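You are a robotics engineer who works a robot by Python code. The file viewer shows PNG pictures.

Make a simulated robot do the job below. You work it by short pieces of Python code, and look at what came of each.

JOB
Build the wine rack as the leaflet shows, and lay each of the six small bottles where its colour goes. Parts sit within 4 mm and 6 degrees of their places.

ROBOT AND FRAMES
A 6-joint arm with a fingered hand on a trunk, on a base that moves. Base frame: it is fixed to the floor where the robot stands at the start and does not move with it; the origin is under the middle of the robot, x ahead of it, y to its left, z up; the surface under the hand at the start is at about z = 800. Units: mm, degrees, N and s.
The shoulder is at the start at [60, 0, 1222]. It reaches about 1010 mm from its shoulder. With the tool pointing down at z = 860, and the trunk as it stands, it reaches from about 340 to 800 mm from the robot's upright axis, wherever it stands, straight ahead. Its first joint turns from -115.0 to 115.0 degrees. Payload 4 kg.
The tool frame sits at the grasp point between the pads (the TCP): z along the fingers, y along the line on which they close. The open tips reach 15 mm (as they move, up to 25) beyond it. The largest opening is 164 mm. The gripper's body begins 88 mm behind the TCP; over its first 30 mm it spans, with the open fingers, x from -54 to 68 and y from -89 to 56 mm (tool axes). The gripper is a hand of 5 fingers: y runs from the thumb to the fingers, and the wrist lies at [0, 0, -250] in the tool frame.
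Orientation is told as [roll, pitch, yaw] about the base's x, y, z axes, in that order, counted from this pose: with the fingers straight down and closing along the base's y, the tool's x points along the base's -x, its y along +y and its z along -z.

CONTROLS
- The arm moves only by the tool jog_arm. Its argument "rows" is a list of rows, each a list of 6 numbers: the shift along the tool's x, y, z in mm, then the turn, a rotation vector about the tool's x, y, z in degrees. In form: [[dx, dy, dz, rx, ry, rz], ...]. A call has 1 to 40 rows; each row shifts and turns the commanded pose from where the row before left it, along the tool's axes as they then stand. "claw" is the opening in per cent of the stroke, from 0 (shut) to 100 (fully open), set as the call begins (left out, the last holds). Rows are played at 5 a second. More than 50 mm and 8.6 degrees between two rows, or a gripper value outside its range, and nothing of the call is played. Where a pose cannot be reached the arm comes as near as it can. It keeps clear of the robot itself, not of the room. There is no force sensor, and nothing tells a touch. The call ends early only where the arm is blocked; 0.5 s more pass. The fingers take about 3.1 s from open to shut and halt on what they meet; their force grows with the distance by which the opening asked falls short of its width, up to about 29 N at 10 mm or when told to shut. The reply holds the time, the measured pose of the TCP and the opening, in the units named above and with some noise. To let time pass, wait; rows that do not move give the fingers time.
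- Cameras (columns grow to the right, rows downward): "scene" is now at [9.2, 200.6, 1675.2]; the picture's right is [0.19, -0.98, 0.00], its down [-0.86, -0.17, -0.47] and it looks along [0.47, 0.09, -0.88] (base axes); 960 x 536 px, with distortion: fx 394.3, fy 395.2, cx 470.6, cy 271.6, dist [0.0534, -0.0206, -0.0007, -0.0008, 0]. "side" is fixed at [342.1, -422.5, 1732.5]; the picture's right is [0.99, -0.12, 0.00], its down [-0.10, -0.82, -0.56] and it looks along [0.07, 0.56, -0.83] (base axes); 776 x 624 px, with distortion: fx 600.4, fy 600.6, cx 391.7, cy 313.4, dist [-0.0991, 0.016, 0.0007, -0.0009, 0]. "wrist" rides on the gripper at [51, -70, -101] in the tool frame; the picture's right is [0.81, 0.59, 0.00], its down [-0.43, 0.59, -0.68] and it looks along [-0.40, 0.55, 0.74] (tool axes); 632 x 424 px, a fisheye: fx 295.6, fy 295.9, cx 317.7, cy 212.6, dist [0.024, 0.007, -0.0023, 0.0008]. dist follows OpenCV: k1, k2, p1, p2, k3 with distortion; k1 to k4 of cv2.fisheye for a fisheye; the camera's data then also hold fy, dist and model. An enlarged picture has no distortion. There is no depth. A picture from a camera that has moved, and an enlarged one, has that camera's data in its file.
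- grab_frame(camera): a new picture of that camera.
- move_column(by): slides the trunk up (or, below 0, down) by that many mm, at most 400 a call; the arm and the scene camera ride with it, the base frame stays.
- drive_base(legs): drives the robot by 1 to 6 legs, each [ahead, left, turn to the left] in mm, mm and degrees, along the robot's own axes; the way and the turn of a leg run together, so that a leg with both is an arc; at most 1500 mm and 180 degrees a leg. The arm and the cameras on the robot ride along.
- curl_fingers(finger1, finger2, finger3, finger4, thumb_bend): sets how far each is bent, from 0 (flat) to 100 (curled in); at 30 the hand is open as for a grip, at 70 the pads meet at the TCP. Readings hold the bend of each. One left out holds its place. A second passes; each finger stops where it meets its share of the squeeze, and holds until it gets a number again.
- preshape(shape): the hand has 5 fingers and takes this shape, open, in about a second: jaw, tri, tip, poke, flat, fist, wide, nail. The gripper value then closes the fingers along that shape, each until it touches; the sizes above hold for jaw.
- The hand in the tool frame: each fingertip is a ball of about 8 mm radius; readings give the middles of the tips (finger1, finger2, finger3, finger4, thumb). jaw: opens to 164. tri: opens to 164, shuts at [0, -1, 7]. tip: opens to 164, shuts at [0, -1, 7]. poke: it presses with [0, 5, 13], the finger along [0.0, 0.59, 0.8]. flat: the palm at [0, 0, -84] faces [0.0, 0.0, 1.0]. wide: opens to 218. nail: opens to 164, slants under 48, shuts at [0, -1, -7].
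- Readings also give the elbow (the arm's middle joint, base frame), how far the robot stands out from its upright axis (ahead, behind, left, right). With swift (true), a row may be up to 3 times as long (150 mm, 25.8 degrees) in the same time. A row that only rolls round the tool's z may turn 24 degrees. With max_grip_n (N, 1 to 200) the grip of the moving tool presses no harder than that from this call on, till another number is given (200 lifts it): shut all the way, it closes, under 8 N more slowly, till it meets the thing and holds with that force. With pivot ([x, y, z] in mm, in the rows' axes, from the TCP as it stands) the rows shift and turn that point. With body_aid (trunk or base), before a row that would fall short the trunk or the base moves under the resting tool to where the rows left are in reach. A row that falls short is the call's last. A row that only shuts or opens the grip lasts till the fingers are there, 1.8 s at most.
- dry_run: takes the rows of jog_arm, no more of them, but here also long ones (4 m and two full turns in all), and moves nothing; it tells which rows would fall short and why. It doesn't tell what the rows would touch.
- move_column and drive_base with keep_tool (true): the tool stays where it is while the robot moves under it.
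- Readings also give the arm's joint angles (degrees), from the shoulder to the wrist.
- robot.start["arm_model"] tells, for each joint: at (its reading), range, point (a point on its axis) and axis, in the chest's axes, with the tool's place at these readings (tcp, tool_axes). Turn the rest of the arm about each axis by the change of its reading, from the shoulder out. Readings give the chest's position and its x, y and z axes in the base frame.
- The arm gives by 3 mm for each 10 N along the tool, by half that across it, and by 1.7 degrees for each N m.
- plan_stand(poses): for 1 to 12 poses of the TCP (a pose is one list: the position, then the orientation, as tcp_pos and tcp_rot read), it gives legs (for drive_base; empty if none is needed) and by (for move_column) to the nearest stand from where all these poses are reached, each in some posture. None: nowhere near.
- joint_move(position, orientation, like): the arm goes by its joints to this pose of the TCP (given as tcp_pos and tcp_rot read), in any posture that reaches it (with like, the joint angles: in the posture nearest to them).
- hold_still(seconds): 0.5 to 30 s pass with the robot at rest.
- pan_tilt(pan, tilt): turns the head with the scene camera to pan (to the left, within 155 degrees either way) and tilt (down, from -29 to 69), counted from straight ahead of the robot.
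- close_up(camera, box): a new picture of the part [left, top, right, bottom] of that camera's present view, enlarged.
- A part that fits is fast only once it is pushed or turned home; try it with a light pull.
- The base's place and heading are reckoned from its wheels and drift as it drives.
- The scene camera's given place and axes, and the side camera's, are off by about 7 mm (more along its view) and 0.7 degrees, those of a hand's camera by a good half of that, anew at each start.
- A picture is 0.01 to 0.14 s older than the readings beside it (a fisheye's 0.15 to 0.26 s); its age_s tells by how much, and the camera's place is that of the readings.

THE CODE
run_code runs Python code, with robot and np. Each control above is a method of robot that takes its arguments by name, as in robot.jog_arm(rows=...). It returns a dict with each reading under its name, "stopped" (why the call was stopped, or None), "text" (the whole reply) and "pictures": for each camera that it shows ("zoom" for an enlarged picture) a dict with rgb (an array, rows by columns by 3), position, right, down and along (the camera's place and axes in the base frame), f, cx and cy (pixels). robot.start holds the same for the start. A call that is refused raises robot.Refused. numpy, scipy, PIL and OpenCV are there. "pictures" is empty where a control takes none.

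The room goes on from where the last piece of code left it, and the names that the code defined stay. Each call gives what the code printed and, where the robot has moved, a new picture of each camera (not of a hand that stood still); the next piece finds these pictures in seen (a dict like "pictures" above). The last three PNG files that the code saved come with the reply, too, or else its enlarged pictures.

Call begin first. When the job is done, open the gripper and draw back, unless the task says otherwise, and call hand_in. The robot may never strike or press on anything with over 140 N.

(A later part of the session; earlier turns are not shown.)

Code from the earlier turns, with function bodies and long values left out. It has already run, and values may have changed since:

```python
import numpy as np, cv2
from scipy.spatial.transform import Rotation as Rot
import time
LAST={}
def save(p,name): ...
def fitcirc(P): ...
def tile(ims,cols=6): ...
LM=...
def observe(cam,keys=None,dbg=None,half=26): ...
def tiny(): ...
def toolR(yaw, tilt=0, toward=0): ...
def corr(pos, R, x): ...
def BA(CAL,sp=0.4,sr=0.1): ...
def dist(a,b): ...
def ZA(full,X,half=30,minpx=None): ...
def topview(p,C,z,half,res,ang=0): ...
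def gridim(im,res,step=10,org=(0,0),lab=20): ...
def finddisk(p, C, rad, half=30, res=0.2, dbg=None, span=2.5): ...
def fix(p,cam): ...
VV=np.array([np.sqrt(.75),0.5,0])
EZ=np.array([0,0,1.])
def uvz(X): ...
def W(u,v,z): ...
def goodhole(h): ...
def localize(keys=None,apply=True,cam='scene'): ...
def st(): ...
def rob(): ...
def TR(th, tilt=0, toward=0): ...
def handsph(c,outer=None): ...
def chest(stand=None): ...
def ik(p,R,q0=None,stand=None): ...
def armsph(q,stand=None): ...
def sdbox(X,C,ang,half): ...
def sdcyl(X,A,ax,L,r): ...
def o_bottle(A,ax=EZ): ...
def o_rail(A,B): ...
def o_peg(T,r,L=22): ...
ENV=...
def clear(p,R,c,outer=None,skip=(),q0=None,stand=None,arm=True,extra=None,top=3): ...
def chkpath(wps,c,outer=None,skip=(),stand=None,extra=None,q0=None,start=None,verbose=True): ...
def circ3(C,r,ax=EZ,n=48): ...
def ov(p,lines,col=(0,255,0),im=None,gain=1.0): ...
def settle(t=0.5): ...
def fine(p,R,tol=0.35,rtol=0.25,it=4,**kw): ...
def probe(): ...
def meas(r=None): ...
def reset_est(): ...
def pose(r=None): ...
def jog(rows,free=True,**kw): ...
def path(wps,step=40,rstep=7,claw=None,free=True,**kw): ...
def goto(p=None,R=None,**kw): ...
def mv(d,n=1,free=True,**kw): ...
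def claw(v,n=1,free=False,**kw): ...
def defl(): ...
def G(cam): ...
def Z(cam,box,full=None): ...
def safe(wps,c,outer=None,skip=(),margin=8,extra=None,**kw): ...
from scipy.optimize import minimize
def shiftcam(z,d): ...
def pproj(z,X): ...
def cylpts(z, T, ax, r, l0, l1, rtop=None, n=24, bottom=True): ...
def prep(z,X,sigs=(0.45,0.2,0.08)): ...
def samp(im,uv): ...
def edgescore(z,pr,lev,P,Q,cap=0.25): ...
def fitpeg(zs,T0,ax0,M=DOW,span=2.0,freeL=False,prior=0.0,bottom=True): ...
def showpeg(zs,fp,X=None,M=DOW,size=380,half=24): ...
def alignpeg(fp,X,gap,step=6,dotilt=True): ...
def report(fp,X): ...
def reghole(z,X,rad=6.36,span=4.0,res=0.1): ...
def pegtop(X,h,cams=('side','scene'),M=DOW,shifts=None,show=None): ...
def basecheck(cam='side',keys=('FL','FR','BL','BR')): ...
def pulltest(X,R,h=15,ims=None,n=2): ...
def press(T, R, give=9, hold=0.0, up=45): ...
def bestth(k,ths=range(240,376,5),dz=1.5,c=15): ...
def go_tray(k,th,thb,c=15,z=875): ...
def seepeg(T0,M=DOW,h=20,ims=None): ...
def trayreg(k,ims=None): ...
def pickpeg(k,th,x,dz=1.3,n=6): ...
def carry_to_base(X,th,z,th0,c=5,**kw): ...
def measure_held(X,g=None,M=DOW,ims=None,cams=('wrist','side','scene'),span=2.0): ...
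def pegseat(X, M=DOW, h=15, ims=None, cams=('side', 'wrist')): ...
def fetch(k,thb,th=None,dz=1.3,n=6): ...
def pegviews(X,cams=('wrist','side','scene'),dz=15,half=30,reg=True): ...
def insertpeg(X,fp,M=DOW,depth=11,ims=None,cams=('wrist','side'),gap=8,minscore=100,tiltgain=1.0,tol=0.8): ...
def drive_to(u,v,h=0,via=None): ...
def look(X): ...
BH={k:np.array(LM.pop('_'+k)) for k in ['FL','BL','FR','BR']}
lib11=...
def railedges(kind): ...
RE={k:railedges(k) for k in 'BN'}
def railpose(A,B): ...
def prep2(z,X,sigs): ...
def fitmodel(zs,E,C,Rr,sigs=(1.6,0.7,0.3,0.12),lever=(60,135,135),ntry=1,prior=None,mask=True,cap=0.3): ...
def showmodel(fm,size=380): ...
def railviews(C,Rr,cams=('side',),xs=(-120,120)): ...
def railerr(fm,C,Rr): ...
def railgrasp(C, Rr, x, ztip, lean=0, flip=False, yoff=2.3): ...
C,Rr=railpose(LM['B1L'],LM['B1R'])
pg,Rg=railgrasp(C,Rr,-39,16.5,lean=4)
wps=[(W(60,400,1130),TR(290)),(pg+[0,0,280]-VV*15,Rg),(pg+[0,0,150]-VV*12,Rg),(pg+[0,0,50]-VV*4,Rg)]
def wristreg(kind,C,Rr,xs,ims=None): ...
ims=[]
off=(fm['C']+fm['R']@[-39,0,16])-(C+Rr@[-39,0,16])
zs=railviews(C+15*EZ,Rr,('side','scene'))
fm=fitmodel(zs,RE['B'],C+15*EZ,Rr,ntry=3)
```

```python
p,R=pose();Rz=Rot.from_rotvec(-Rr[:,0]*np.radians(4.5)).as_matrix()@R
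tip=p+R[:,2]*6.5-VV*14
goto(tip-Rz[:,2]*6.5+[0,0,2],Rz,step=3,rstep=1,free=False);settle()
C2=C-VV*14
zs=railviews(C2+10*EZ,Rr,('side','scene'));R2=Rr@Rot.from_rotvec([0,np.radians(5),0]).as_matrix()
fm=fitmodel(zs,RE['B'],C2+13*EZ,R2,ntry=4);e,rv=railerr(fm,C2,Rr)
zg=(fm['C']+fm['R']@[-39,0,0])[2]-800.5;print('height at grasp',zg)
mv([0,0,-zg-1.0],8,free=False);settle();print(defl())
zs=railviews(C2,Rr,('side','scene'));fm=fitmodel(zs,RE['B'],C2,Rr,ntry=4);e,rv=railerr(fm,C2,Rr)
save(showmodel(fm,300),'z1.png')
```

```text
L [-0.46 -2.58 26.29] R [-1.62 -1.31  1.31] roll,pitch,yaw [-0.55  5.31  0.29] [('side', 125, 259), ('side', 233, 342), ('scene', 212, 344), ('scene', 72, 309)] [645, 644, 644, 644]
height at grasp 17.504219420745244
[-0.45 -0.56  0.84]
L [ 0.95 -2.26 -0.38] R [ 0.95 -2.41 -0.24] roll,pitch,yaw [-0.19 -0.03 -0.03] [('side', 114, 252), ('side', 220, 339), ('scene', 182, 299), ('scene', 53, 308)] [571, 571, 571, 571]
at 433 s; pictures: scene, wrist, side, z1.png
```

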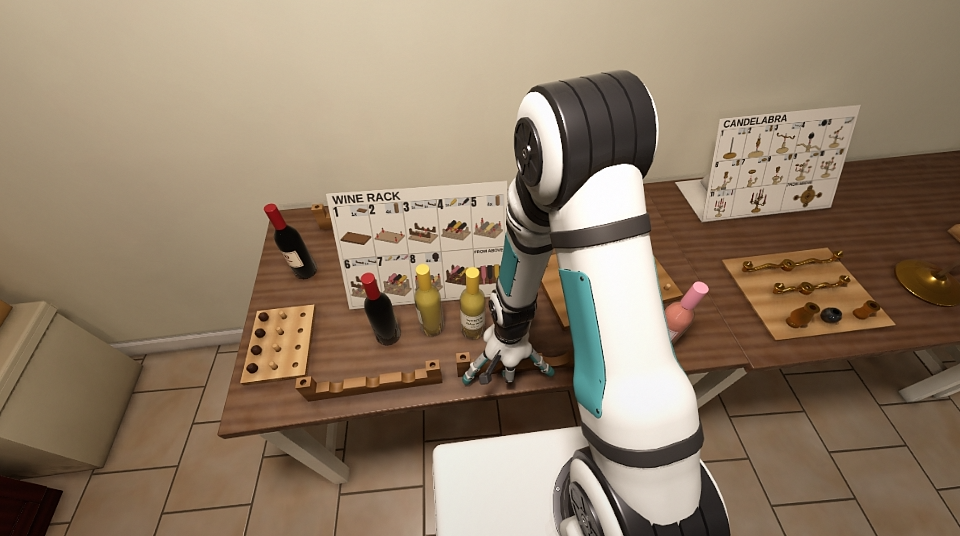

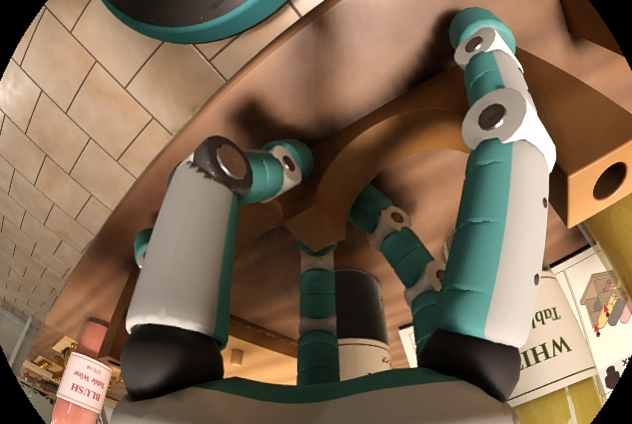

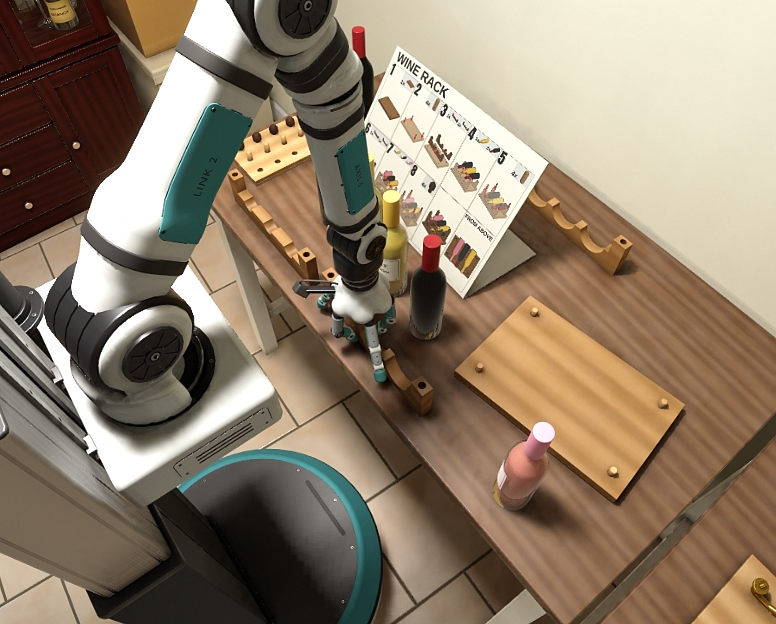

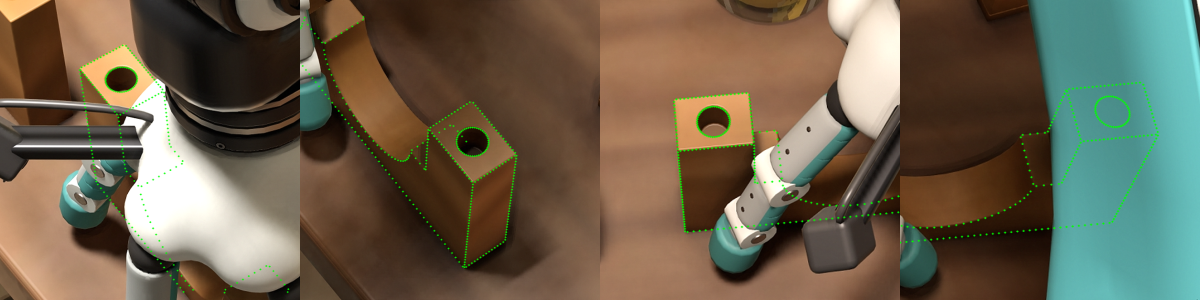

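```python
claw(24,2,max_grip_n=200);settle()
zs=railviews(C2,Rr,('side','scene'));fm=fitmodel(zs,RE['B'],fm['C'],Rr);railerr(fm,C2,Rr)
A,B=fm['C']+fm['R']@[-135.1,0,80],fm['C']+fm['R']@[135.1,0,80];A[2]=B[2]=880.5
LM['B1L'],LM['B1R']=list(A),list(B);ENV['B1']=o_rail(A,B);C,Rr=railpose(A,B)
pg,Rg=railgrasp(C,Rr,0,9.5,yoff=1.5)
print(clear(pg,Rg,24,135,top=4)[0],uvz(pose()[0]-pg))
goto(pg+off+[0,0,7],Rg,step=6,rstep=1);settle()
fw=wristreg('B',C,Rr,(-100,-10));off=(fw['C']+fw['R']@[0,0,10])-(C+Rr@[0,0,10]);print(uvz(off))
goto(pg+off+[0,0,3],Rg,step=2);settle()
for i in range(4):
    mv([0,0,-1.5],2,free=False);settle()
    fw=wristreg('B',C+off,Rr,(-100,-10));print('cmd tip z',round(pose()[0][2]-6.5-off[2]-800.5,1),'by camera',round(pose()[0][2]-6.5-fw['C'][2],1),defl(),LAST['fingertips'][4])
w=G('wrist');save(ZA(w,C+off+[0,0,12],40),'z1.png')
```

```text
L [ 0.97 -2.4  -0.17] R [ 0.97 -2.42 -0.08] roll,pitch,yaw [-0.19 -0.02 -0.  ] [('side', 120, 246), ('side', 216, 339), ('scene', 163, 297), ('scene', 45, 309)] [546]
[(0.5, 'table', 'f2tip'), (3.9, 'B1', 'f2tip'), (19.5, 'red2', 'f3'), (50.6, 'wh2', 'f2')] [-38.54   3.69   6.66]
L [ 0.38  1.75 -0.75] R [ 0.37  0.24 -1.23] roll,pitch,yaw [-0.07  0.1  -0.32] [('wrist', 148, 218), ('wrist', 118, 213)] [258, 264, 264]
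[ 0.42  1.   -0.99]
L [-0.31  0.13  1.16] R [-0.32 -1.34  0.5 ] roll,pitch,yaw [-0.02  0.14 -0.31] [('wrist', 168, 239), ('wrist', 110, 227)] [277, 277, 277]
cmd tip z 11.1 by camera 10.3 [ 0.95 -0.09  0.61] [-0.1, -28.1, 6.8]
L [-0.49 -0.15  0.78] R [-0.49 -1.68  0.26] roll,pitch,yaw [-0.11  0.11 -0.32] [('wrist', 171, 242), ('wrist', 107, 230)] [276, 276, 276]
cmd tip z 9.6 by camera 9.1 [ 1.37 -0.57 -0.19] [-0.1, -28.1, 6.8]
L [-0.46  0.01 -0.32] R [-0.47 -1.56 -0.96] roll,pitch,yaw [-0.13  0.13 -0.33] [('wrist', 171, 244), ('wrist', 109, 233)] [278, 278, 278]
cmd tip z 8.1 by camera 8.7 [2.14 1.18 1.61] [-0.1, -28.1, 6.8]
L [-0.55 -0.29 -1.37] R [-0.55 -1.47 -1.95] roll,pitch,yaw [-0.05  0.12 -0.25] [('wrist', 171, 255), ('wrist', 111, 236)] [281, 281, 281]
cmd tip z 6.6 by camera 8.2 [2.24 1.36 2.61] [0.3, -28.5, 5.5]
at 444 s; pictures: scene, wrist, side, z1.png
```

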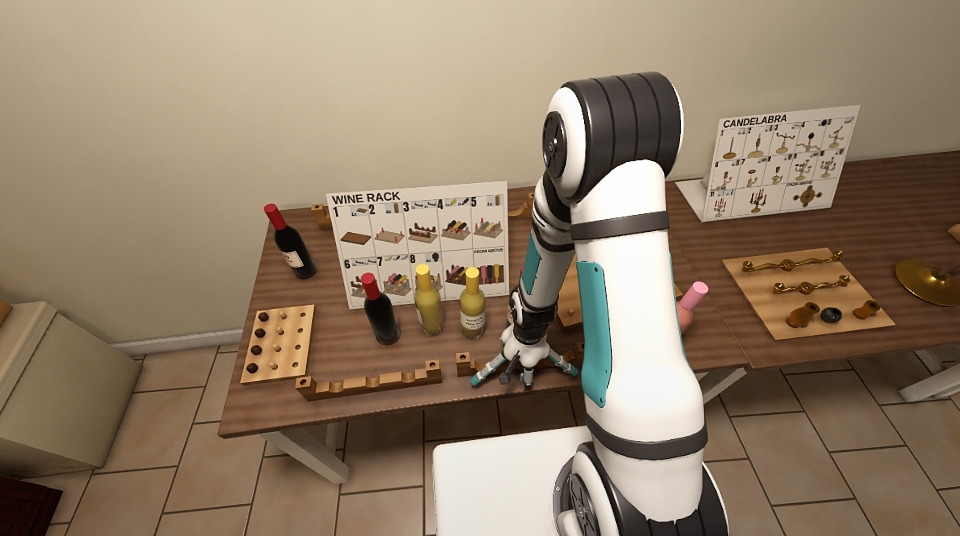

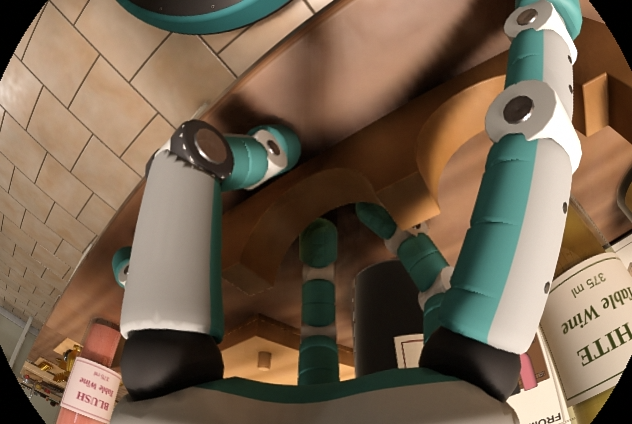

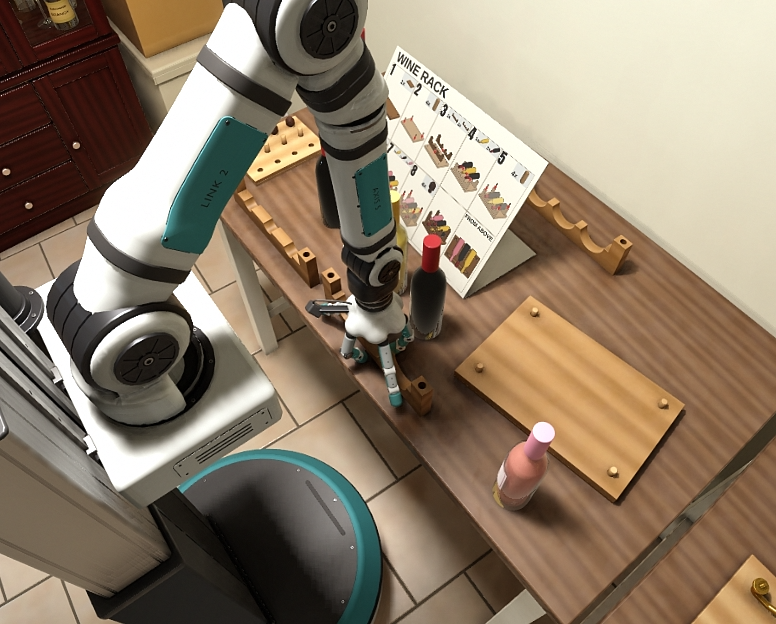

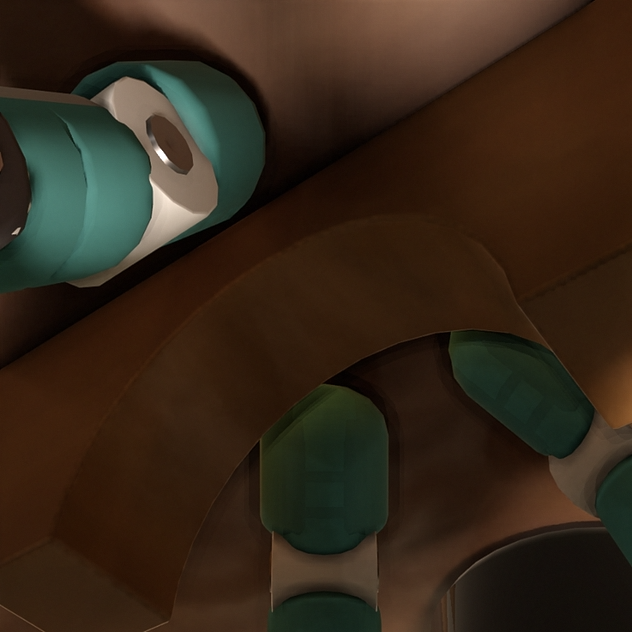

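```python
mv([0,0,2.2],2,free=False);settle()
claw(0,6,max_grip_n=14);print(LAST['grip_width'],LAST['fingertips'],defl())
zs=railviews(C,Rr,('side','scene'));fm=fitmodel(zs,RE['B'],C,Rr);railerr(fm,C,Rr)
mv([0,0,12],6,free=False);settle()
zs=railviews(C+12*EZ,Rr,('side','scene'));fm=fitmodel(zs,RE['B'],C+12*EZ,Rr,ntry=3);railerr(fm,C+12*EZ,Rr);print(LAST['fingertips'],defl())
settle(3)
zs=railviews(C+12*EZ,Rr,('side','scene'));fm=fitmodel(zs,RE['B'],fm['C'],fm['R']);railerr(fm,C+12*EZ,Rr);print(LAST['fingertips'],defl())
w=G('wrist');save(ZA(w,C+off+[0,0,24],40),'z1.png')
```

```text
22.6 [[100.0, -33.3, -0.2], [9.3, 14.7, 5.2], [-9.1, 16.2, 5.4], [-98.3, -32.2, -0.1], [-0.4, -18.0, 6.0]] [0.61 0.33 0.71]
L [-0.    0.15 -0.34] R [-0.    0.18  0.07] roll,pitch,yaw [-0.15 -0.09  0.01] [('side', 191, 252), ('side', 208, 339), ('scene', 205, 299), ('scene', 111, 308)] [716]
L [-0.28 -2.4  -0.8 ] R [-0.29 -0.37  0.56] roll,pitch,yaw [ 0.28 -0.29  0.43] [('side', 184, 252), ('side', 206, 339), ('scene', 207, 299), ('scene', 133, 308)] [732, 732, 732]
[[97.3, -31.8, 2.2], [10.3, 13.9, 5.6], [-9.6, 13.9, 6.3], [-90.0, -29.4, 5.4], [0.0, -18.5, 5.8]] [-0.8  -1.74  1.51]
L [-0.29 -2.25 -0.36] R [-0.29 -1.28  0.12] roll,pitch,yaw [ 2.2  -0.1   0.21] [('side', 183, 250), ('side', 197, 337), ('scene', 209, 299), ('scene', 137, 308)] [728]
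[[97.3, -31.8, 2.2], [10.5, 12.6, 5.0], [-9.9, 13.3, 6.0], [-90.0, -29.4, 5.4], [0.4, -19.0, 6.9]] [-0.89 -1.69  1.51]
at 452 s; pictures: scene, wrist, side, z1.png
```

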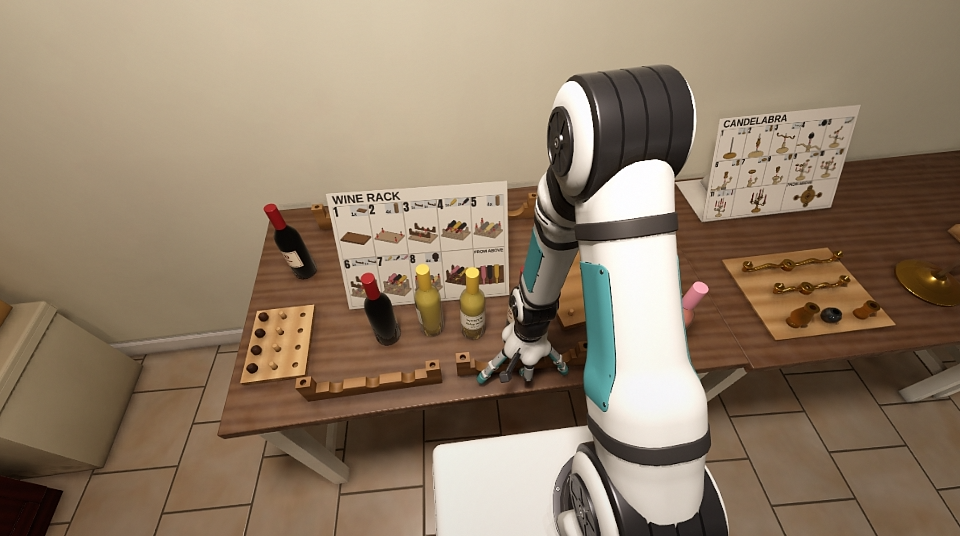

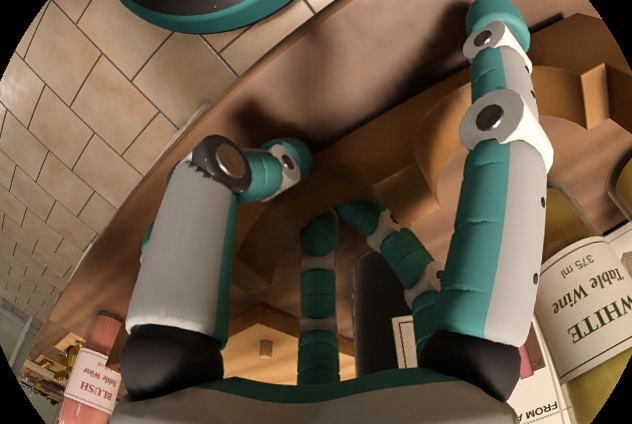

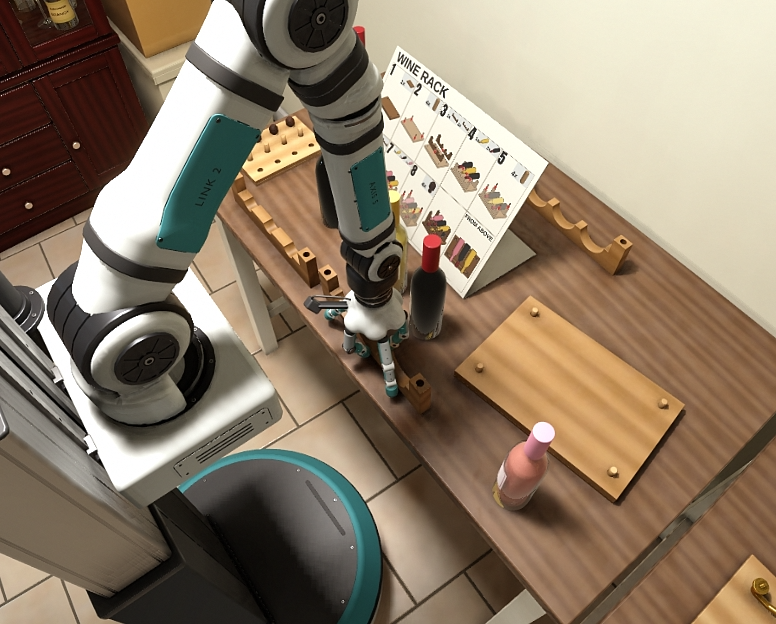

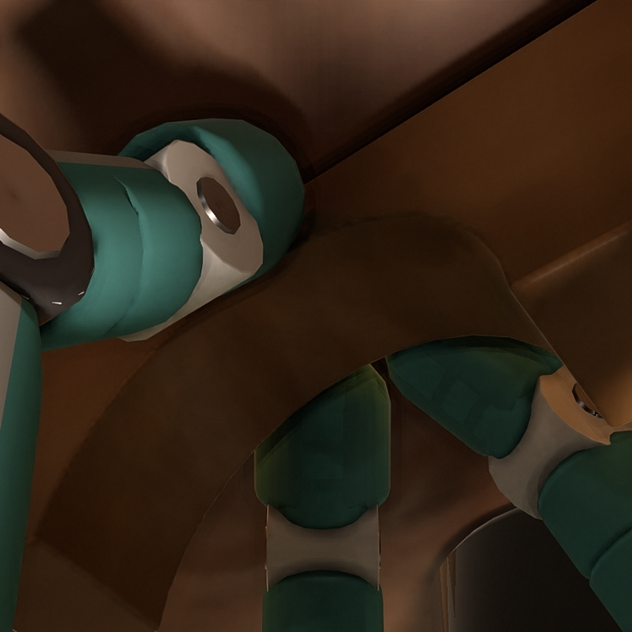

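```python
for i in range(3):
    settle(4)
    zs=railviews(C+12*EZ,Rr,('side','scene'));fm=fitmodel(zs,RE['B'],fm['C'],fm['R']);railerr(fm,C+12*EZ,Rr);print(LAST['fingertips'],LAST['grip_width'])
tiny()
```

```text
L [ 0.07 -0.41 -3.35] R [-0.01 -2.84  2.72] roll,pitch,yaw [ 0.21 -1.29 -0.51] [('side', 183, 248), ('side', 201, 338), ('scene', 209, 299), ('scene', 133, 308)] [728]
[[97.3, -31.8, 2.2], [10.8, 13.2, 6.4], [-10.8, 14.2, 5.9], [-90.0, -29.4, 5.4], [0.9, -19.2, 5.6]] 22.0
L [-0.01 -0.48 -2.34] R [-0.05 -2.73  1.9 ] roll,pitch,yaw [ 0.33 -0.9  -0.48] [('side', 182, 250), ('side', 201, 337), ('scene', 209, 299), ('scene', 132, 308)] [726]
[[97.3, -31.8, 2.2], [10.8, 13.2, 6.4], [-9.9, 14.5, 5.5], [-90.0, -29.4, 5.4], [0.9, -19.2, 5.6]] 21.8
L [ 0.16 -0.35 -4.06] R [ 0.03 -2.62  3.91] roll,pitch,yaw [ 0.8  -1.69 -0.47] [('side', 183, 250), ('side', 205, 337), ('scene', 211, 299), ('scene', 135, 308)] [736]
[[97.3, -31.8, 2.2], [10.8, 13.2, 6.4], [-9.9, 14.5, 5.5], [-90.0, -29.4, 5.4], [0.9, -19.2, 5.6]] 22.8
at 464 s; pictures: scene, wrist, side, t.png
```

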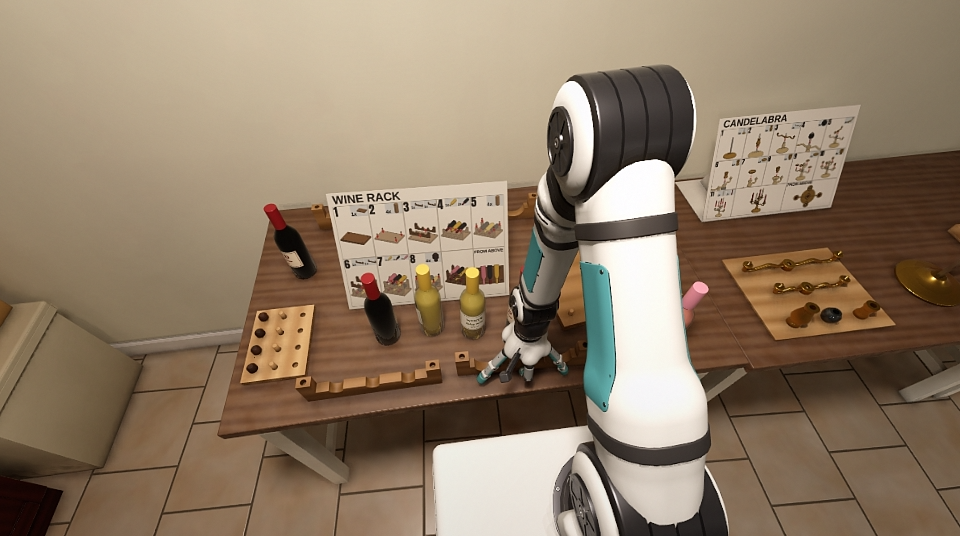

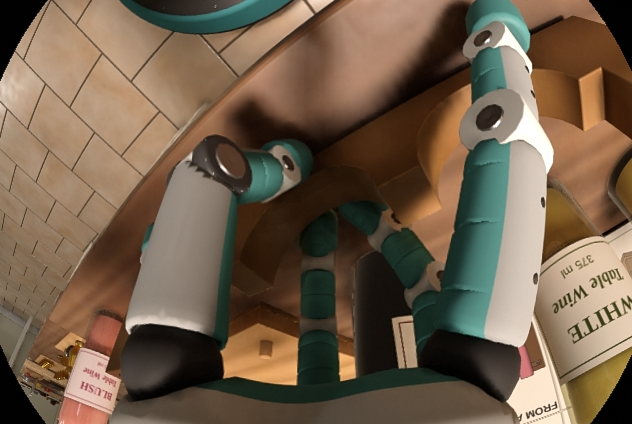

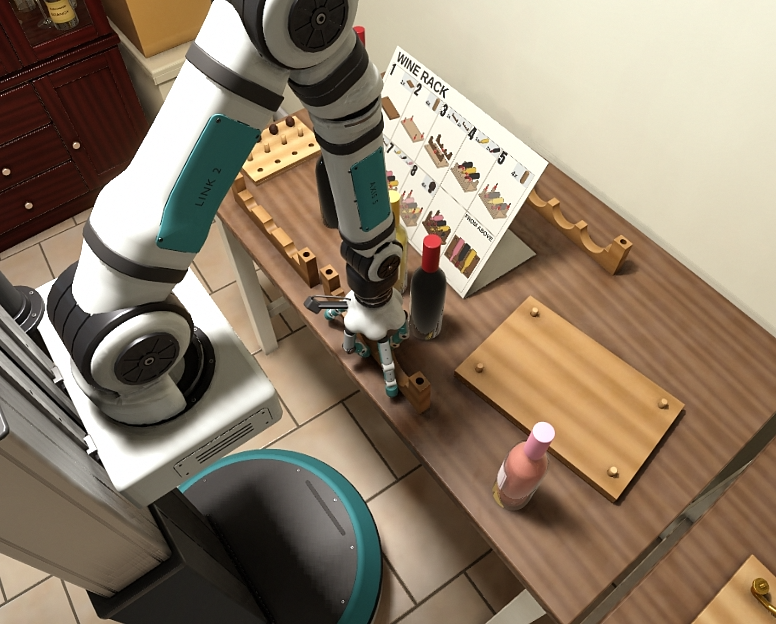

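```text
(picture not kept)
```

```python
def spath(wps,step=22,rstep=3.0,free=True,**kw):
    # smooth path: ramps at each waypoint
    p0,Ra=pose();rows=[]
    for p1,Rb in wps:
        p1=np.array(p1,float);rv=Rot.from_matrix(Ra.T@Rb).as_rotvec()
        n=max(1,int(np.ceil(max(np.linalg.norm(p1-p0)/step,np.degrees(np.linalg.norm(rv))/rstep))))
        w=np.ones(n+2) if n>2 else np.ones(n)
        if n>2: w[0]=w[-1]=0.3;w[1]=w[-2]=0.7
        w=w/w.sum();R=Ra.copy()
        for a in w: rows.append(list(R.T@(p1-p0)*a)+list(np.degrees(rv*a)));R=R@Rot.from_rotvec(rv*a).as_matrix()
        if len(rows)>40:
            pass
        for i in range(0,len(rows),40):
            r=jog(rows[i:i+40],free,**kw)
            if r.get('stopped') or r.get('off'): print(r['text'][:700]);raise RuntimeError('path stopped/off')
        rows=[];p0,Ra=p1,Rb
def ssafe(wps,c,outer=None,skip=(),margin=8,extra=None,**kw):
    w_,e,q=chkpath(wps,c,outer,skip,extra=extra)
    if w_[0][0]<margin or e>3: raise RuntimeError('unsafe path')
    return spath(wps,**kw)
RX=np.array([[x,-2,z,13] for x in np.arange(-140,141,20) for z in(4,-16)]+[[s*137,-2,z,15] for s in(-1,1) for z in(-35,-52)],float)
del ENV['B1'];LMold={k:LM.pop(k) for k in['B1L','B1R']}
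p,R=pose();INH=(R.T@(fm['C']-p),R.T@fm['R']);print(INH[0])
Ct,Rt=railpose(BH['BL']+80*EZ,BH['BR']+80*EZ);Rg=Rt@np.diag([-1,1,-1.])
pt=Ct+[0,0,30]-Rg@INH[0]
wps=[(p+[0,0,30],R),(np.r_[p[:2],1095],R),(np.r_[pt[:2],1095],Rg),(pt+[0,0,15],Rg)]
ssafe(wps,15,110,extra=RX,margin=8);settle();st()
def heldrail():
    p,R=pose();return p+R@INH[0],R@INH[1]
def measrail(kind,cams=('side','scene'),ims=None,ntry=2):
    global INH
    C,Rr=heldrail();zs=railviews(C,Rr,cams);fm=fitmodel(zs,RE[kind],C,Rr,ntry=ntry);e,rv=railerr(fm,Ct,Rt)
    p,R=pose();INH=(R.T@(fm['C']-p),R.T@fm['R'])
    if ims is not None: ims.append(showmodel(fm,300))
    return fm,e,rv
look(Ct);localize(keys=['N1L','N1R','B2R']);ims=[];fm,e,rv=measrail('B',ims=ims,ntry=4);save(tile(ims,1),'z1.png')
```

```text
[ 0.18 -4.04 14.37]
path [(21.8, 'red2', 'f3'), (24.8, 'table', 'held'), (27.3, 'pBL', 'held'), (27.4, 'pBR', 'held')] ikerr 0.0 qmin [ -4.  -7.  65.  -0.   8. -30.] qmax [ 21.  62. 141.  -0.  70.   5.]
t 475.9 tcp [765.18  52.96 880.98] uvz [336.73 689.14 880.98] rpy [  0.07   0.07 -50.77] w 22.8 J [20.7, 61.2, 0.0, 68.0, 0.4, 50.6, -30.2]
localize ['N1R', 'B2R'] shift [-0.08  0.39] rot -0.01 res [0.02 0.02]
L [-0.74  3.27 43.58] R [-0.82 -1.15 48.27] roll,pitch,yaw [-0.67 -0.99 -0.94] [('side', 206, 266), ('side', 175, 243), ('scene', 225, 360), ('scene', 14, 280)] [622, 622, 622, 623]
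at 478 s; pictures: scene, wrist, side, z1.png
```

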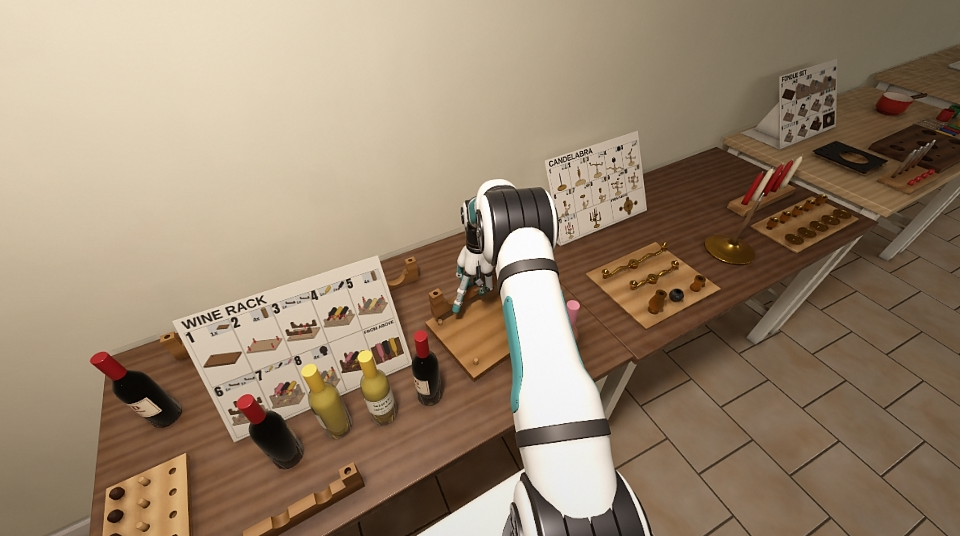

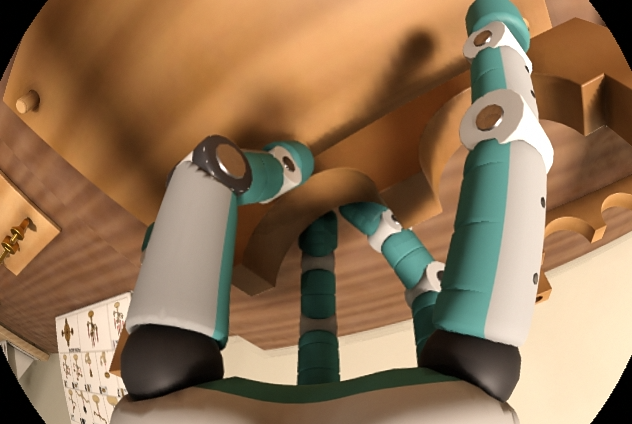

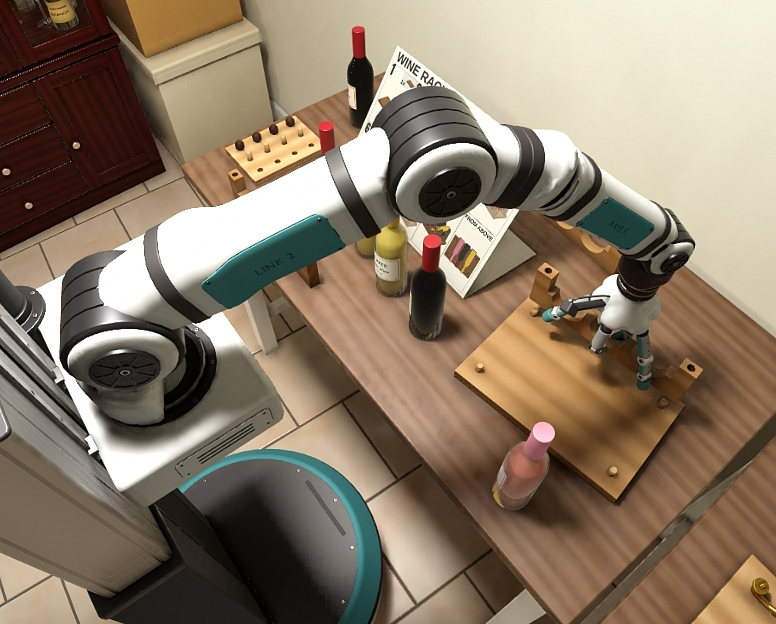

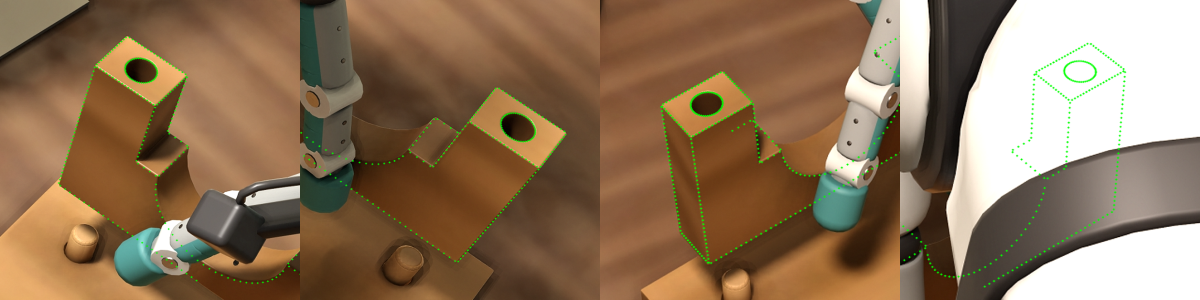

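```python
def putrail(zl,zr,dl=(0,0),dr=(0,0),gain=1.0,step=3,free=False):
    # wanted rail pose: bottom hole centres at heights zl,zr over the seat
    A=Ct+Rt@[-135+dl[0],dl[1],zl];B=Ct+Rt@[135+dr[0],dr[1],zr];ex=(B-A)/np.linalg.norm(B-A);ey=np.cross(EZ,ex);ey/=np.linalg.norm(ey)
    Rw=np.array([ex,ey,np.cross(ex,ey)]).T;Cw=(A+B)/2
    C,Rr=heldrail();rv=Rot.from_matrix(Rw@Rr.T).as_rotvec()*gain;Rw=Rot.from_rotvec(rv).as_matrix()@Rr
    Cw=np.r_[(C+(Cw-C)*gain)[:2],Cw[2]]
    R=Rw@INH[1].T;goto(Cw-R@INH[0],R,step=step,rstep=0.7,free=free)
ims=[]
putrail(24,27,dl=(0.3,0),dr=(0.3,0),step=5);settle();fm,e,rv=measrail('B')
putrail(18,22,dl=(0.3,0),dr=(0.3,0),gain=0.8);settle();fm,e,rv=measrail('B',ims=ims)
save(tile(ims,1),'z1.png')
```

```text
L [-0.09 -0.69 23.47] R [-0.14  1.59 27.71] roll,pitch,yaw [-0.17 -0.9   0.48] [('side', 204, 263), ('side', 177, 243), ('scene', 232, 361), ('scene', 23, 281)] [638, 638]
L [ 0.37  0.31 17.42] R [ 0.3   0.21 23.34] roll,pitch,yaw [ 0.13 -1.26 -0.02] [('side', 207, 267), ('side', 180, 243), ('scene', 235, 360), ('scene', 15, 280)] [639, 639]
at 481 s; pictures: scene, wrist, side, z1.png
```

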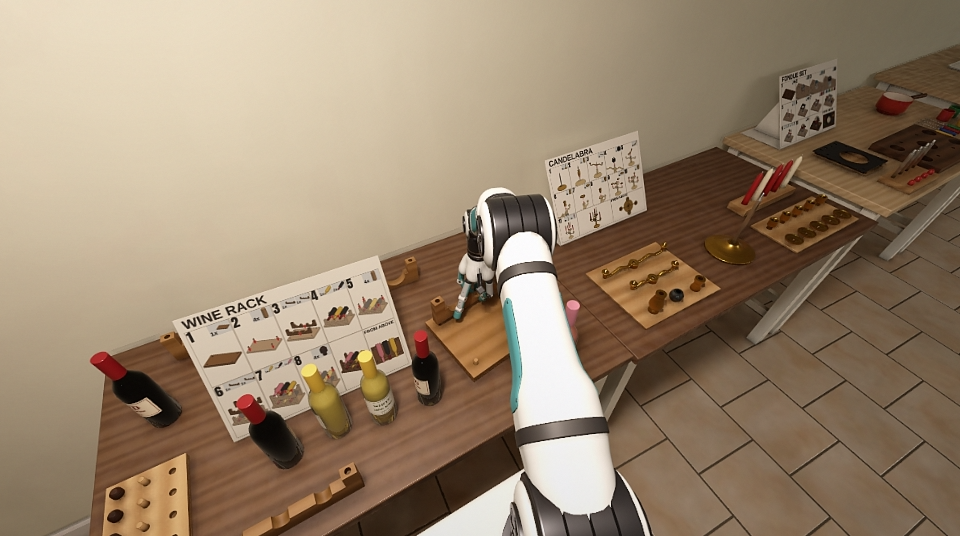

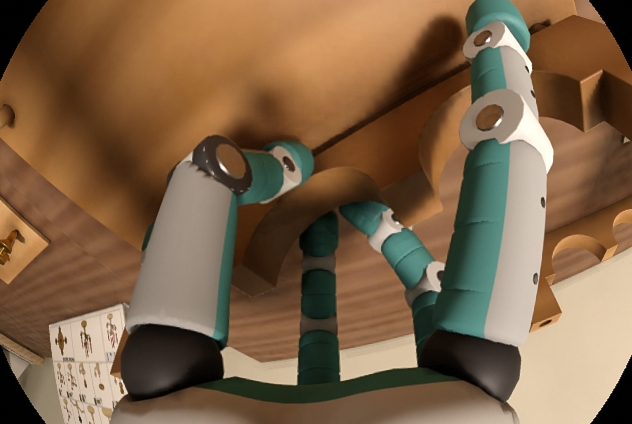

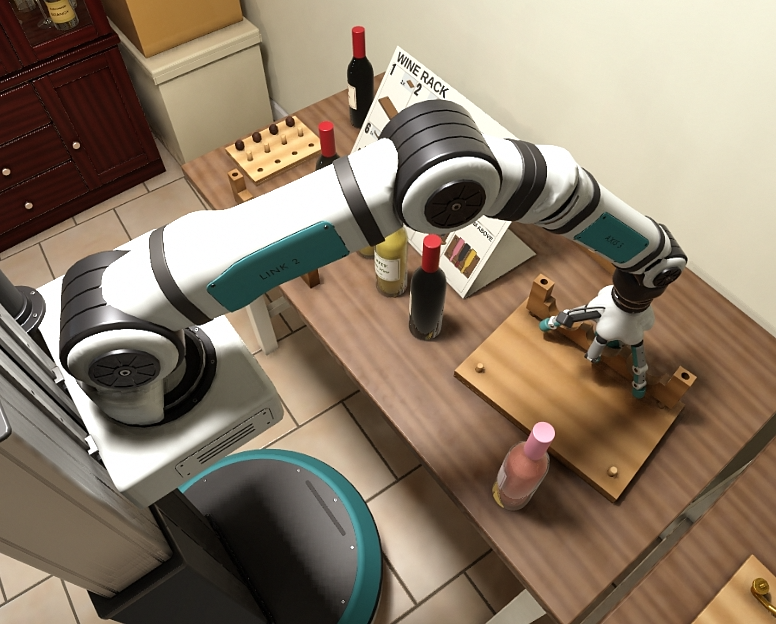

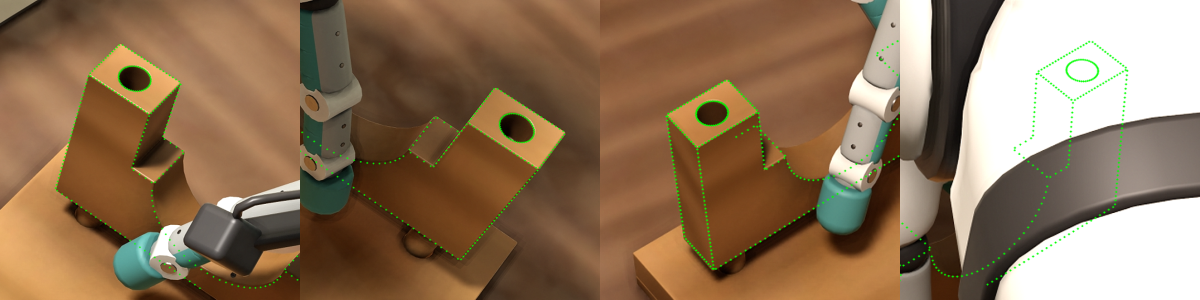

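```python
mv([0,0,-6],4,free=False);fm,e,rv=measrail('B');print(defl())
if e[0][2]<13.5 and abs(e[1][1])<1.3:
    mv([0,0,-6],4,free=False);fm,e,rv=measrail('B');print(defl())
    if max(e[0][2],e[1][2])<13.5:
        putrail(1.5,1.5,dl=e[0][:2]*0.5,dr=e[1][:2]*0.5,step=1.5);settle();ims=[];fm,e,rv=measrail('B',ims=ims);print(defl());save(tile(ims,1),'z1.png')
```

```text
L [ 0.44  0.36 11.72] R [ 0.36 -0.34 18.32] roll,pitch,yaw [ 0.15 -1.4  -0.15] [('side', 214, 267), ('side', 184, 243), ('scene', 238, 360), ('scene', 13, 280)] [651, 641]
[-0.42  0.41  0.5 ]
L [0.29 0.51 5.18] R [ 0.16 -0.94 13.4 ] roll,pitch,yaw [ 0.29 -1.75 -0.3 ] [('side', 213, 267), ('side', 182, 243), ('scene', 239, 360), ('scene', 11, 280)] [647, 639]
[-1.3   0.68  2.  ]
L [-0.15  0.06  2.29] R [-0.16  0.22  1.49] roll,pitch,yaw [-0.33  0.17  0.03] [('side', 187, 260), ('side', 178, 244), ('scene', 232, 361), ('scene', 14, 281)] [614, 613]
[-1.05 -0.28  3.05]
at 485 s; pictures: scene, wrist, side, z1.png
```

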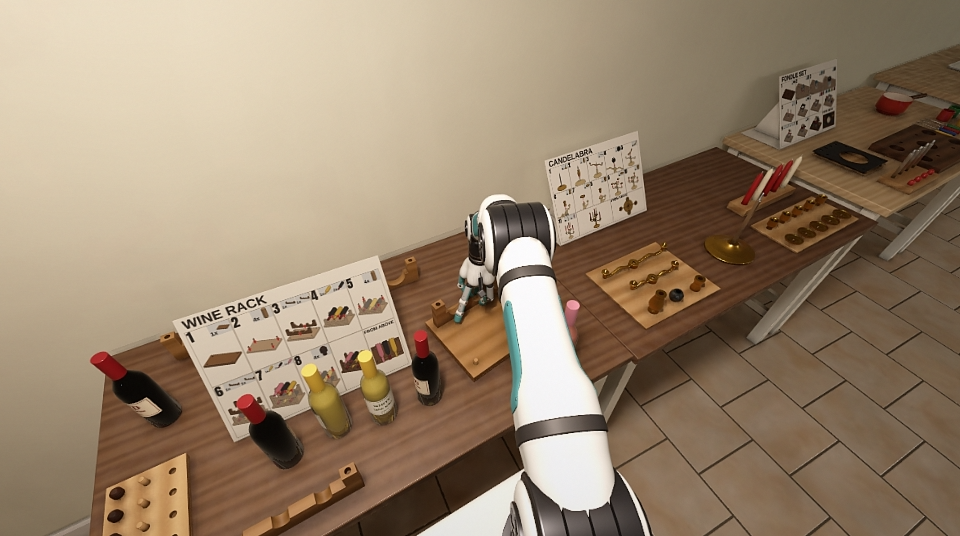

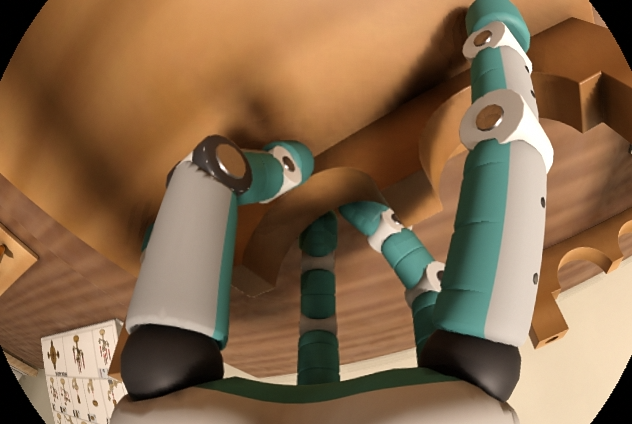

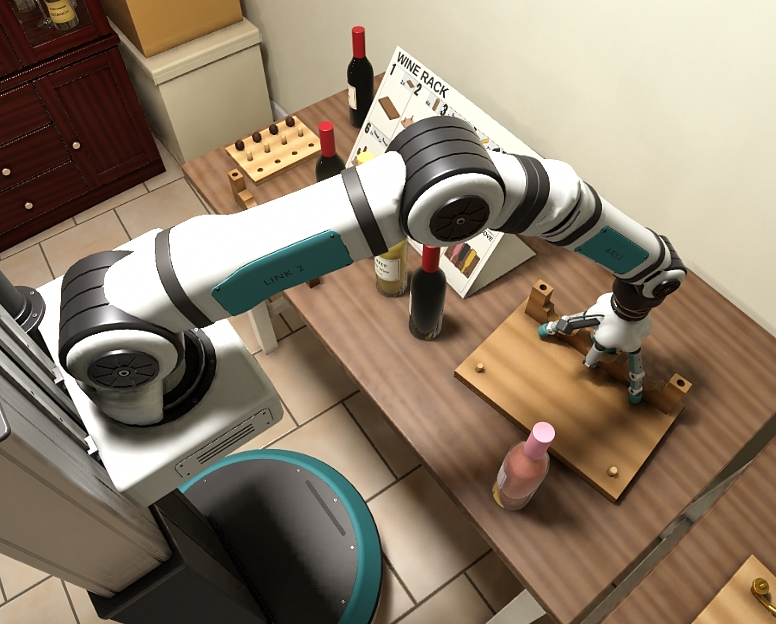

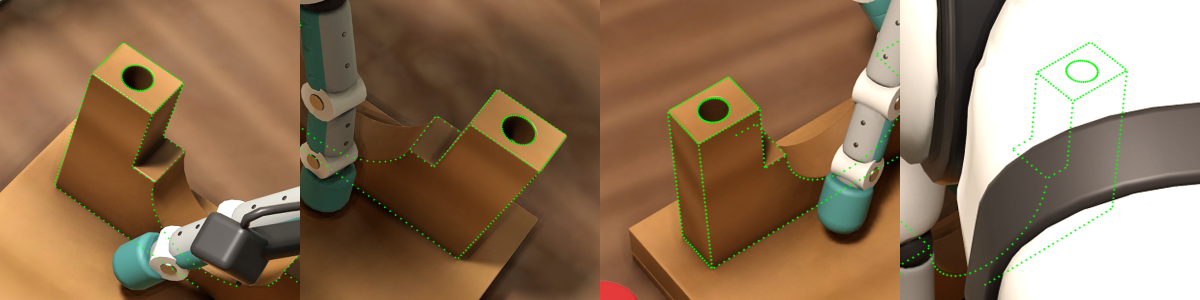

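```python
mv([0,0,2],2,free=False);claw(26,2,max_grip_n=200);mv([0,0,12],3,free=False);mv([0,0,80],6);settle()
ims=[];zs=railviews(Ct,Rt,('side','scene'));fm=fitmodel(zs,RE['B'],Ct,Rt,ntry=2);railerr(fm,Ct,Rt);save(showmodel(fm,300),'z1.png')
f=G('side');z=ZA(f,Ct+Rt@[140,-10,5],25,minpx=8);z2=ZA(f,Ct+Rt@[-140,-10,5],25,minpx=8);save(cv2.resize(np.hstack([z2['rgb'],z['rgb']]),None,fx=0.6,fy=0.6),'z2.png')
```

```text
L [ 0.65 -0.93  2.14] R [ 0.65 -1.04  2.38] roll,pitch,yaw [-0.69 -0.05 -0.02] [('side', 165, 262), ('side', 160, 244), ('scene', 272, 361), ('scene', 32, 280)] [631, 632]
at 490 s; pictures: scene, wrist, side, z1.png, z2.png
```

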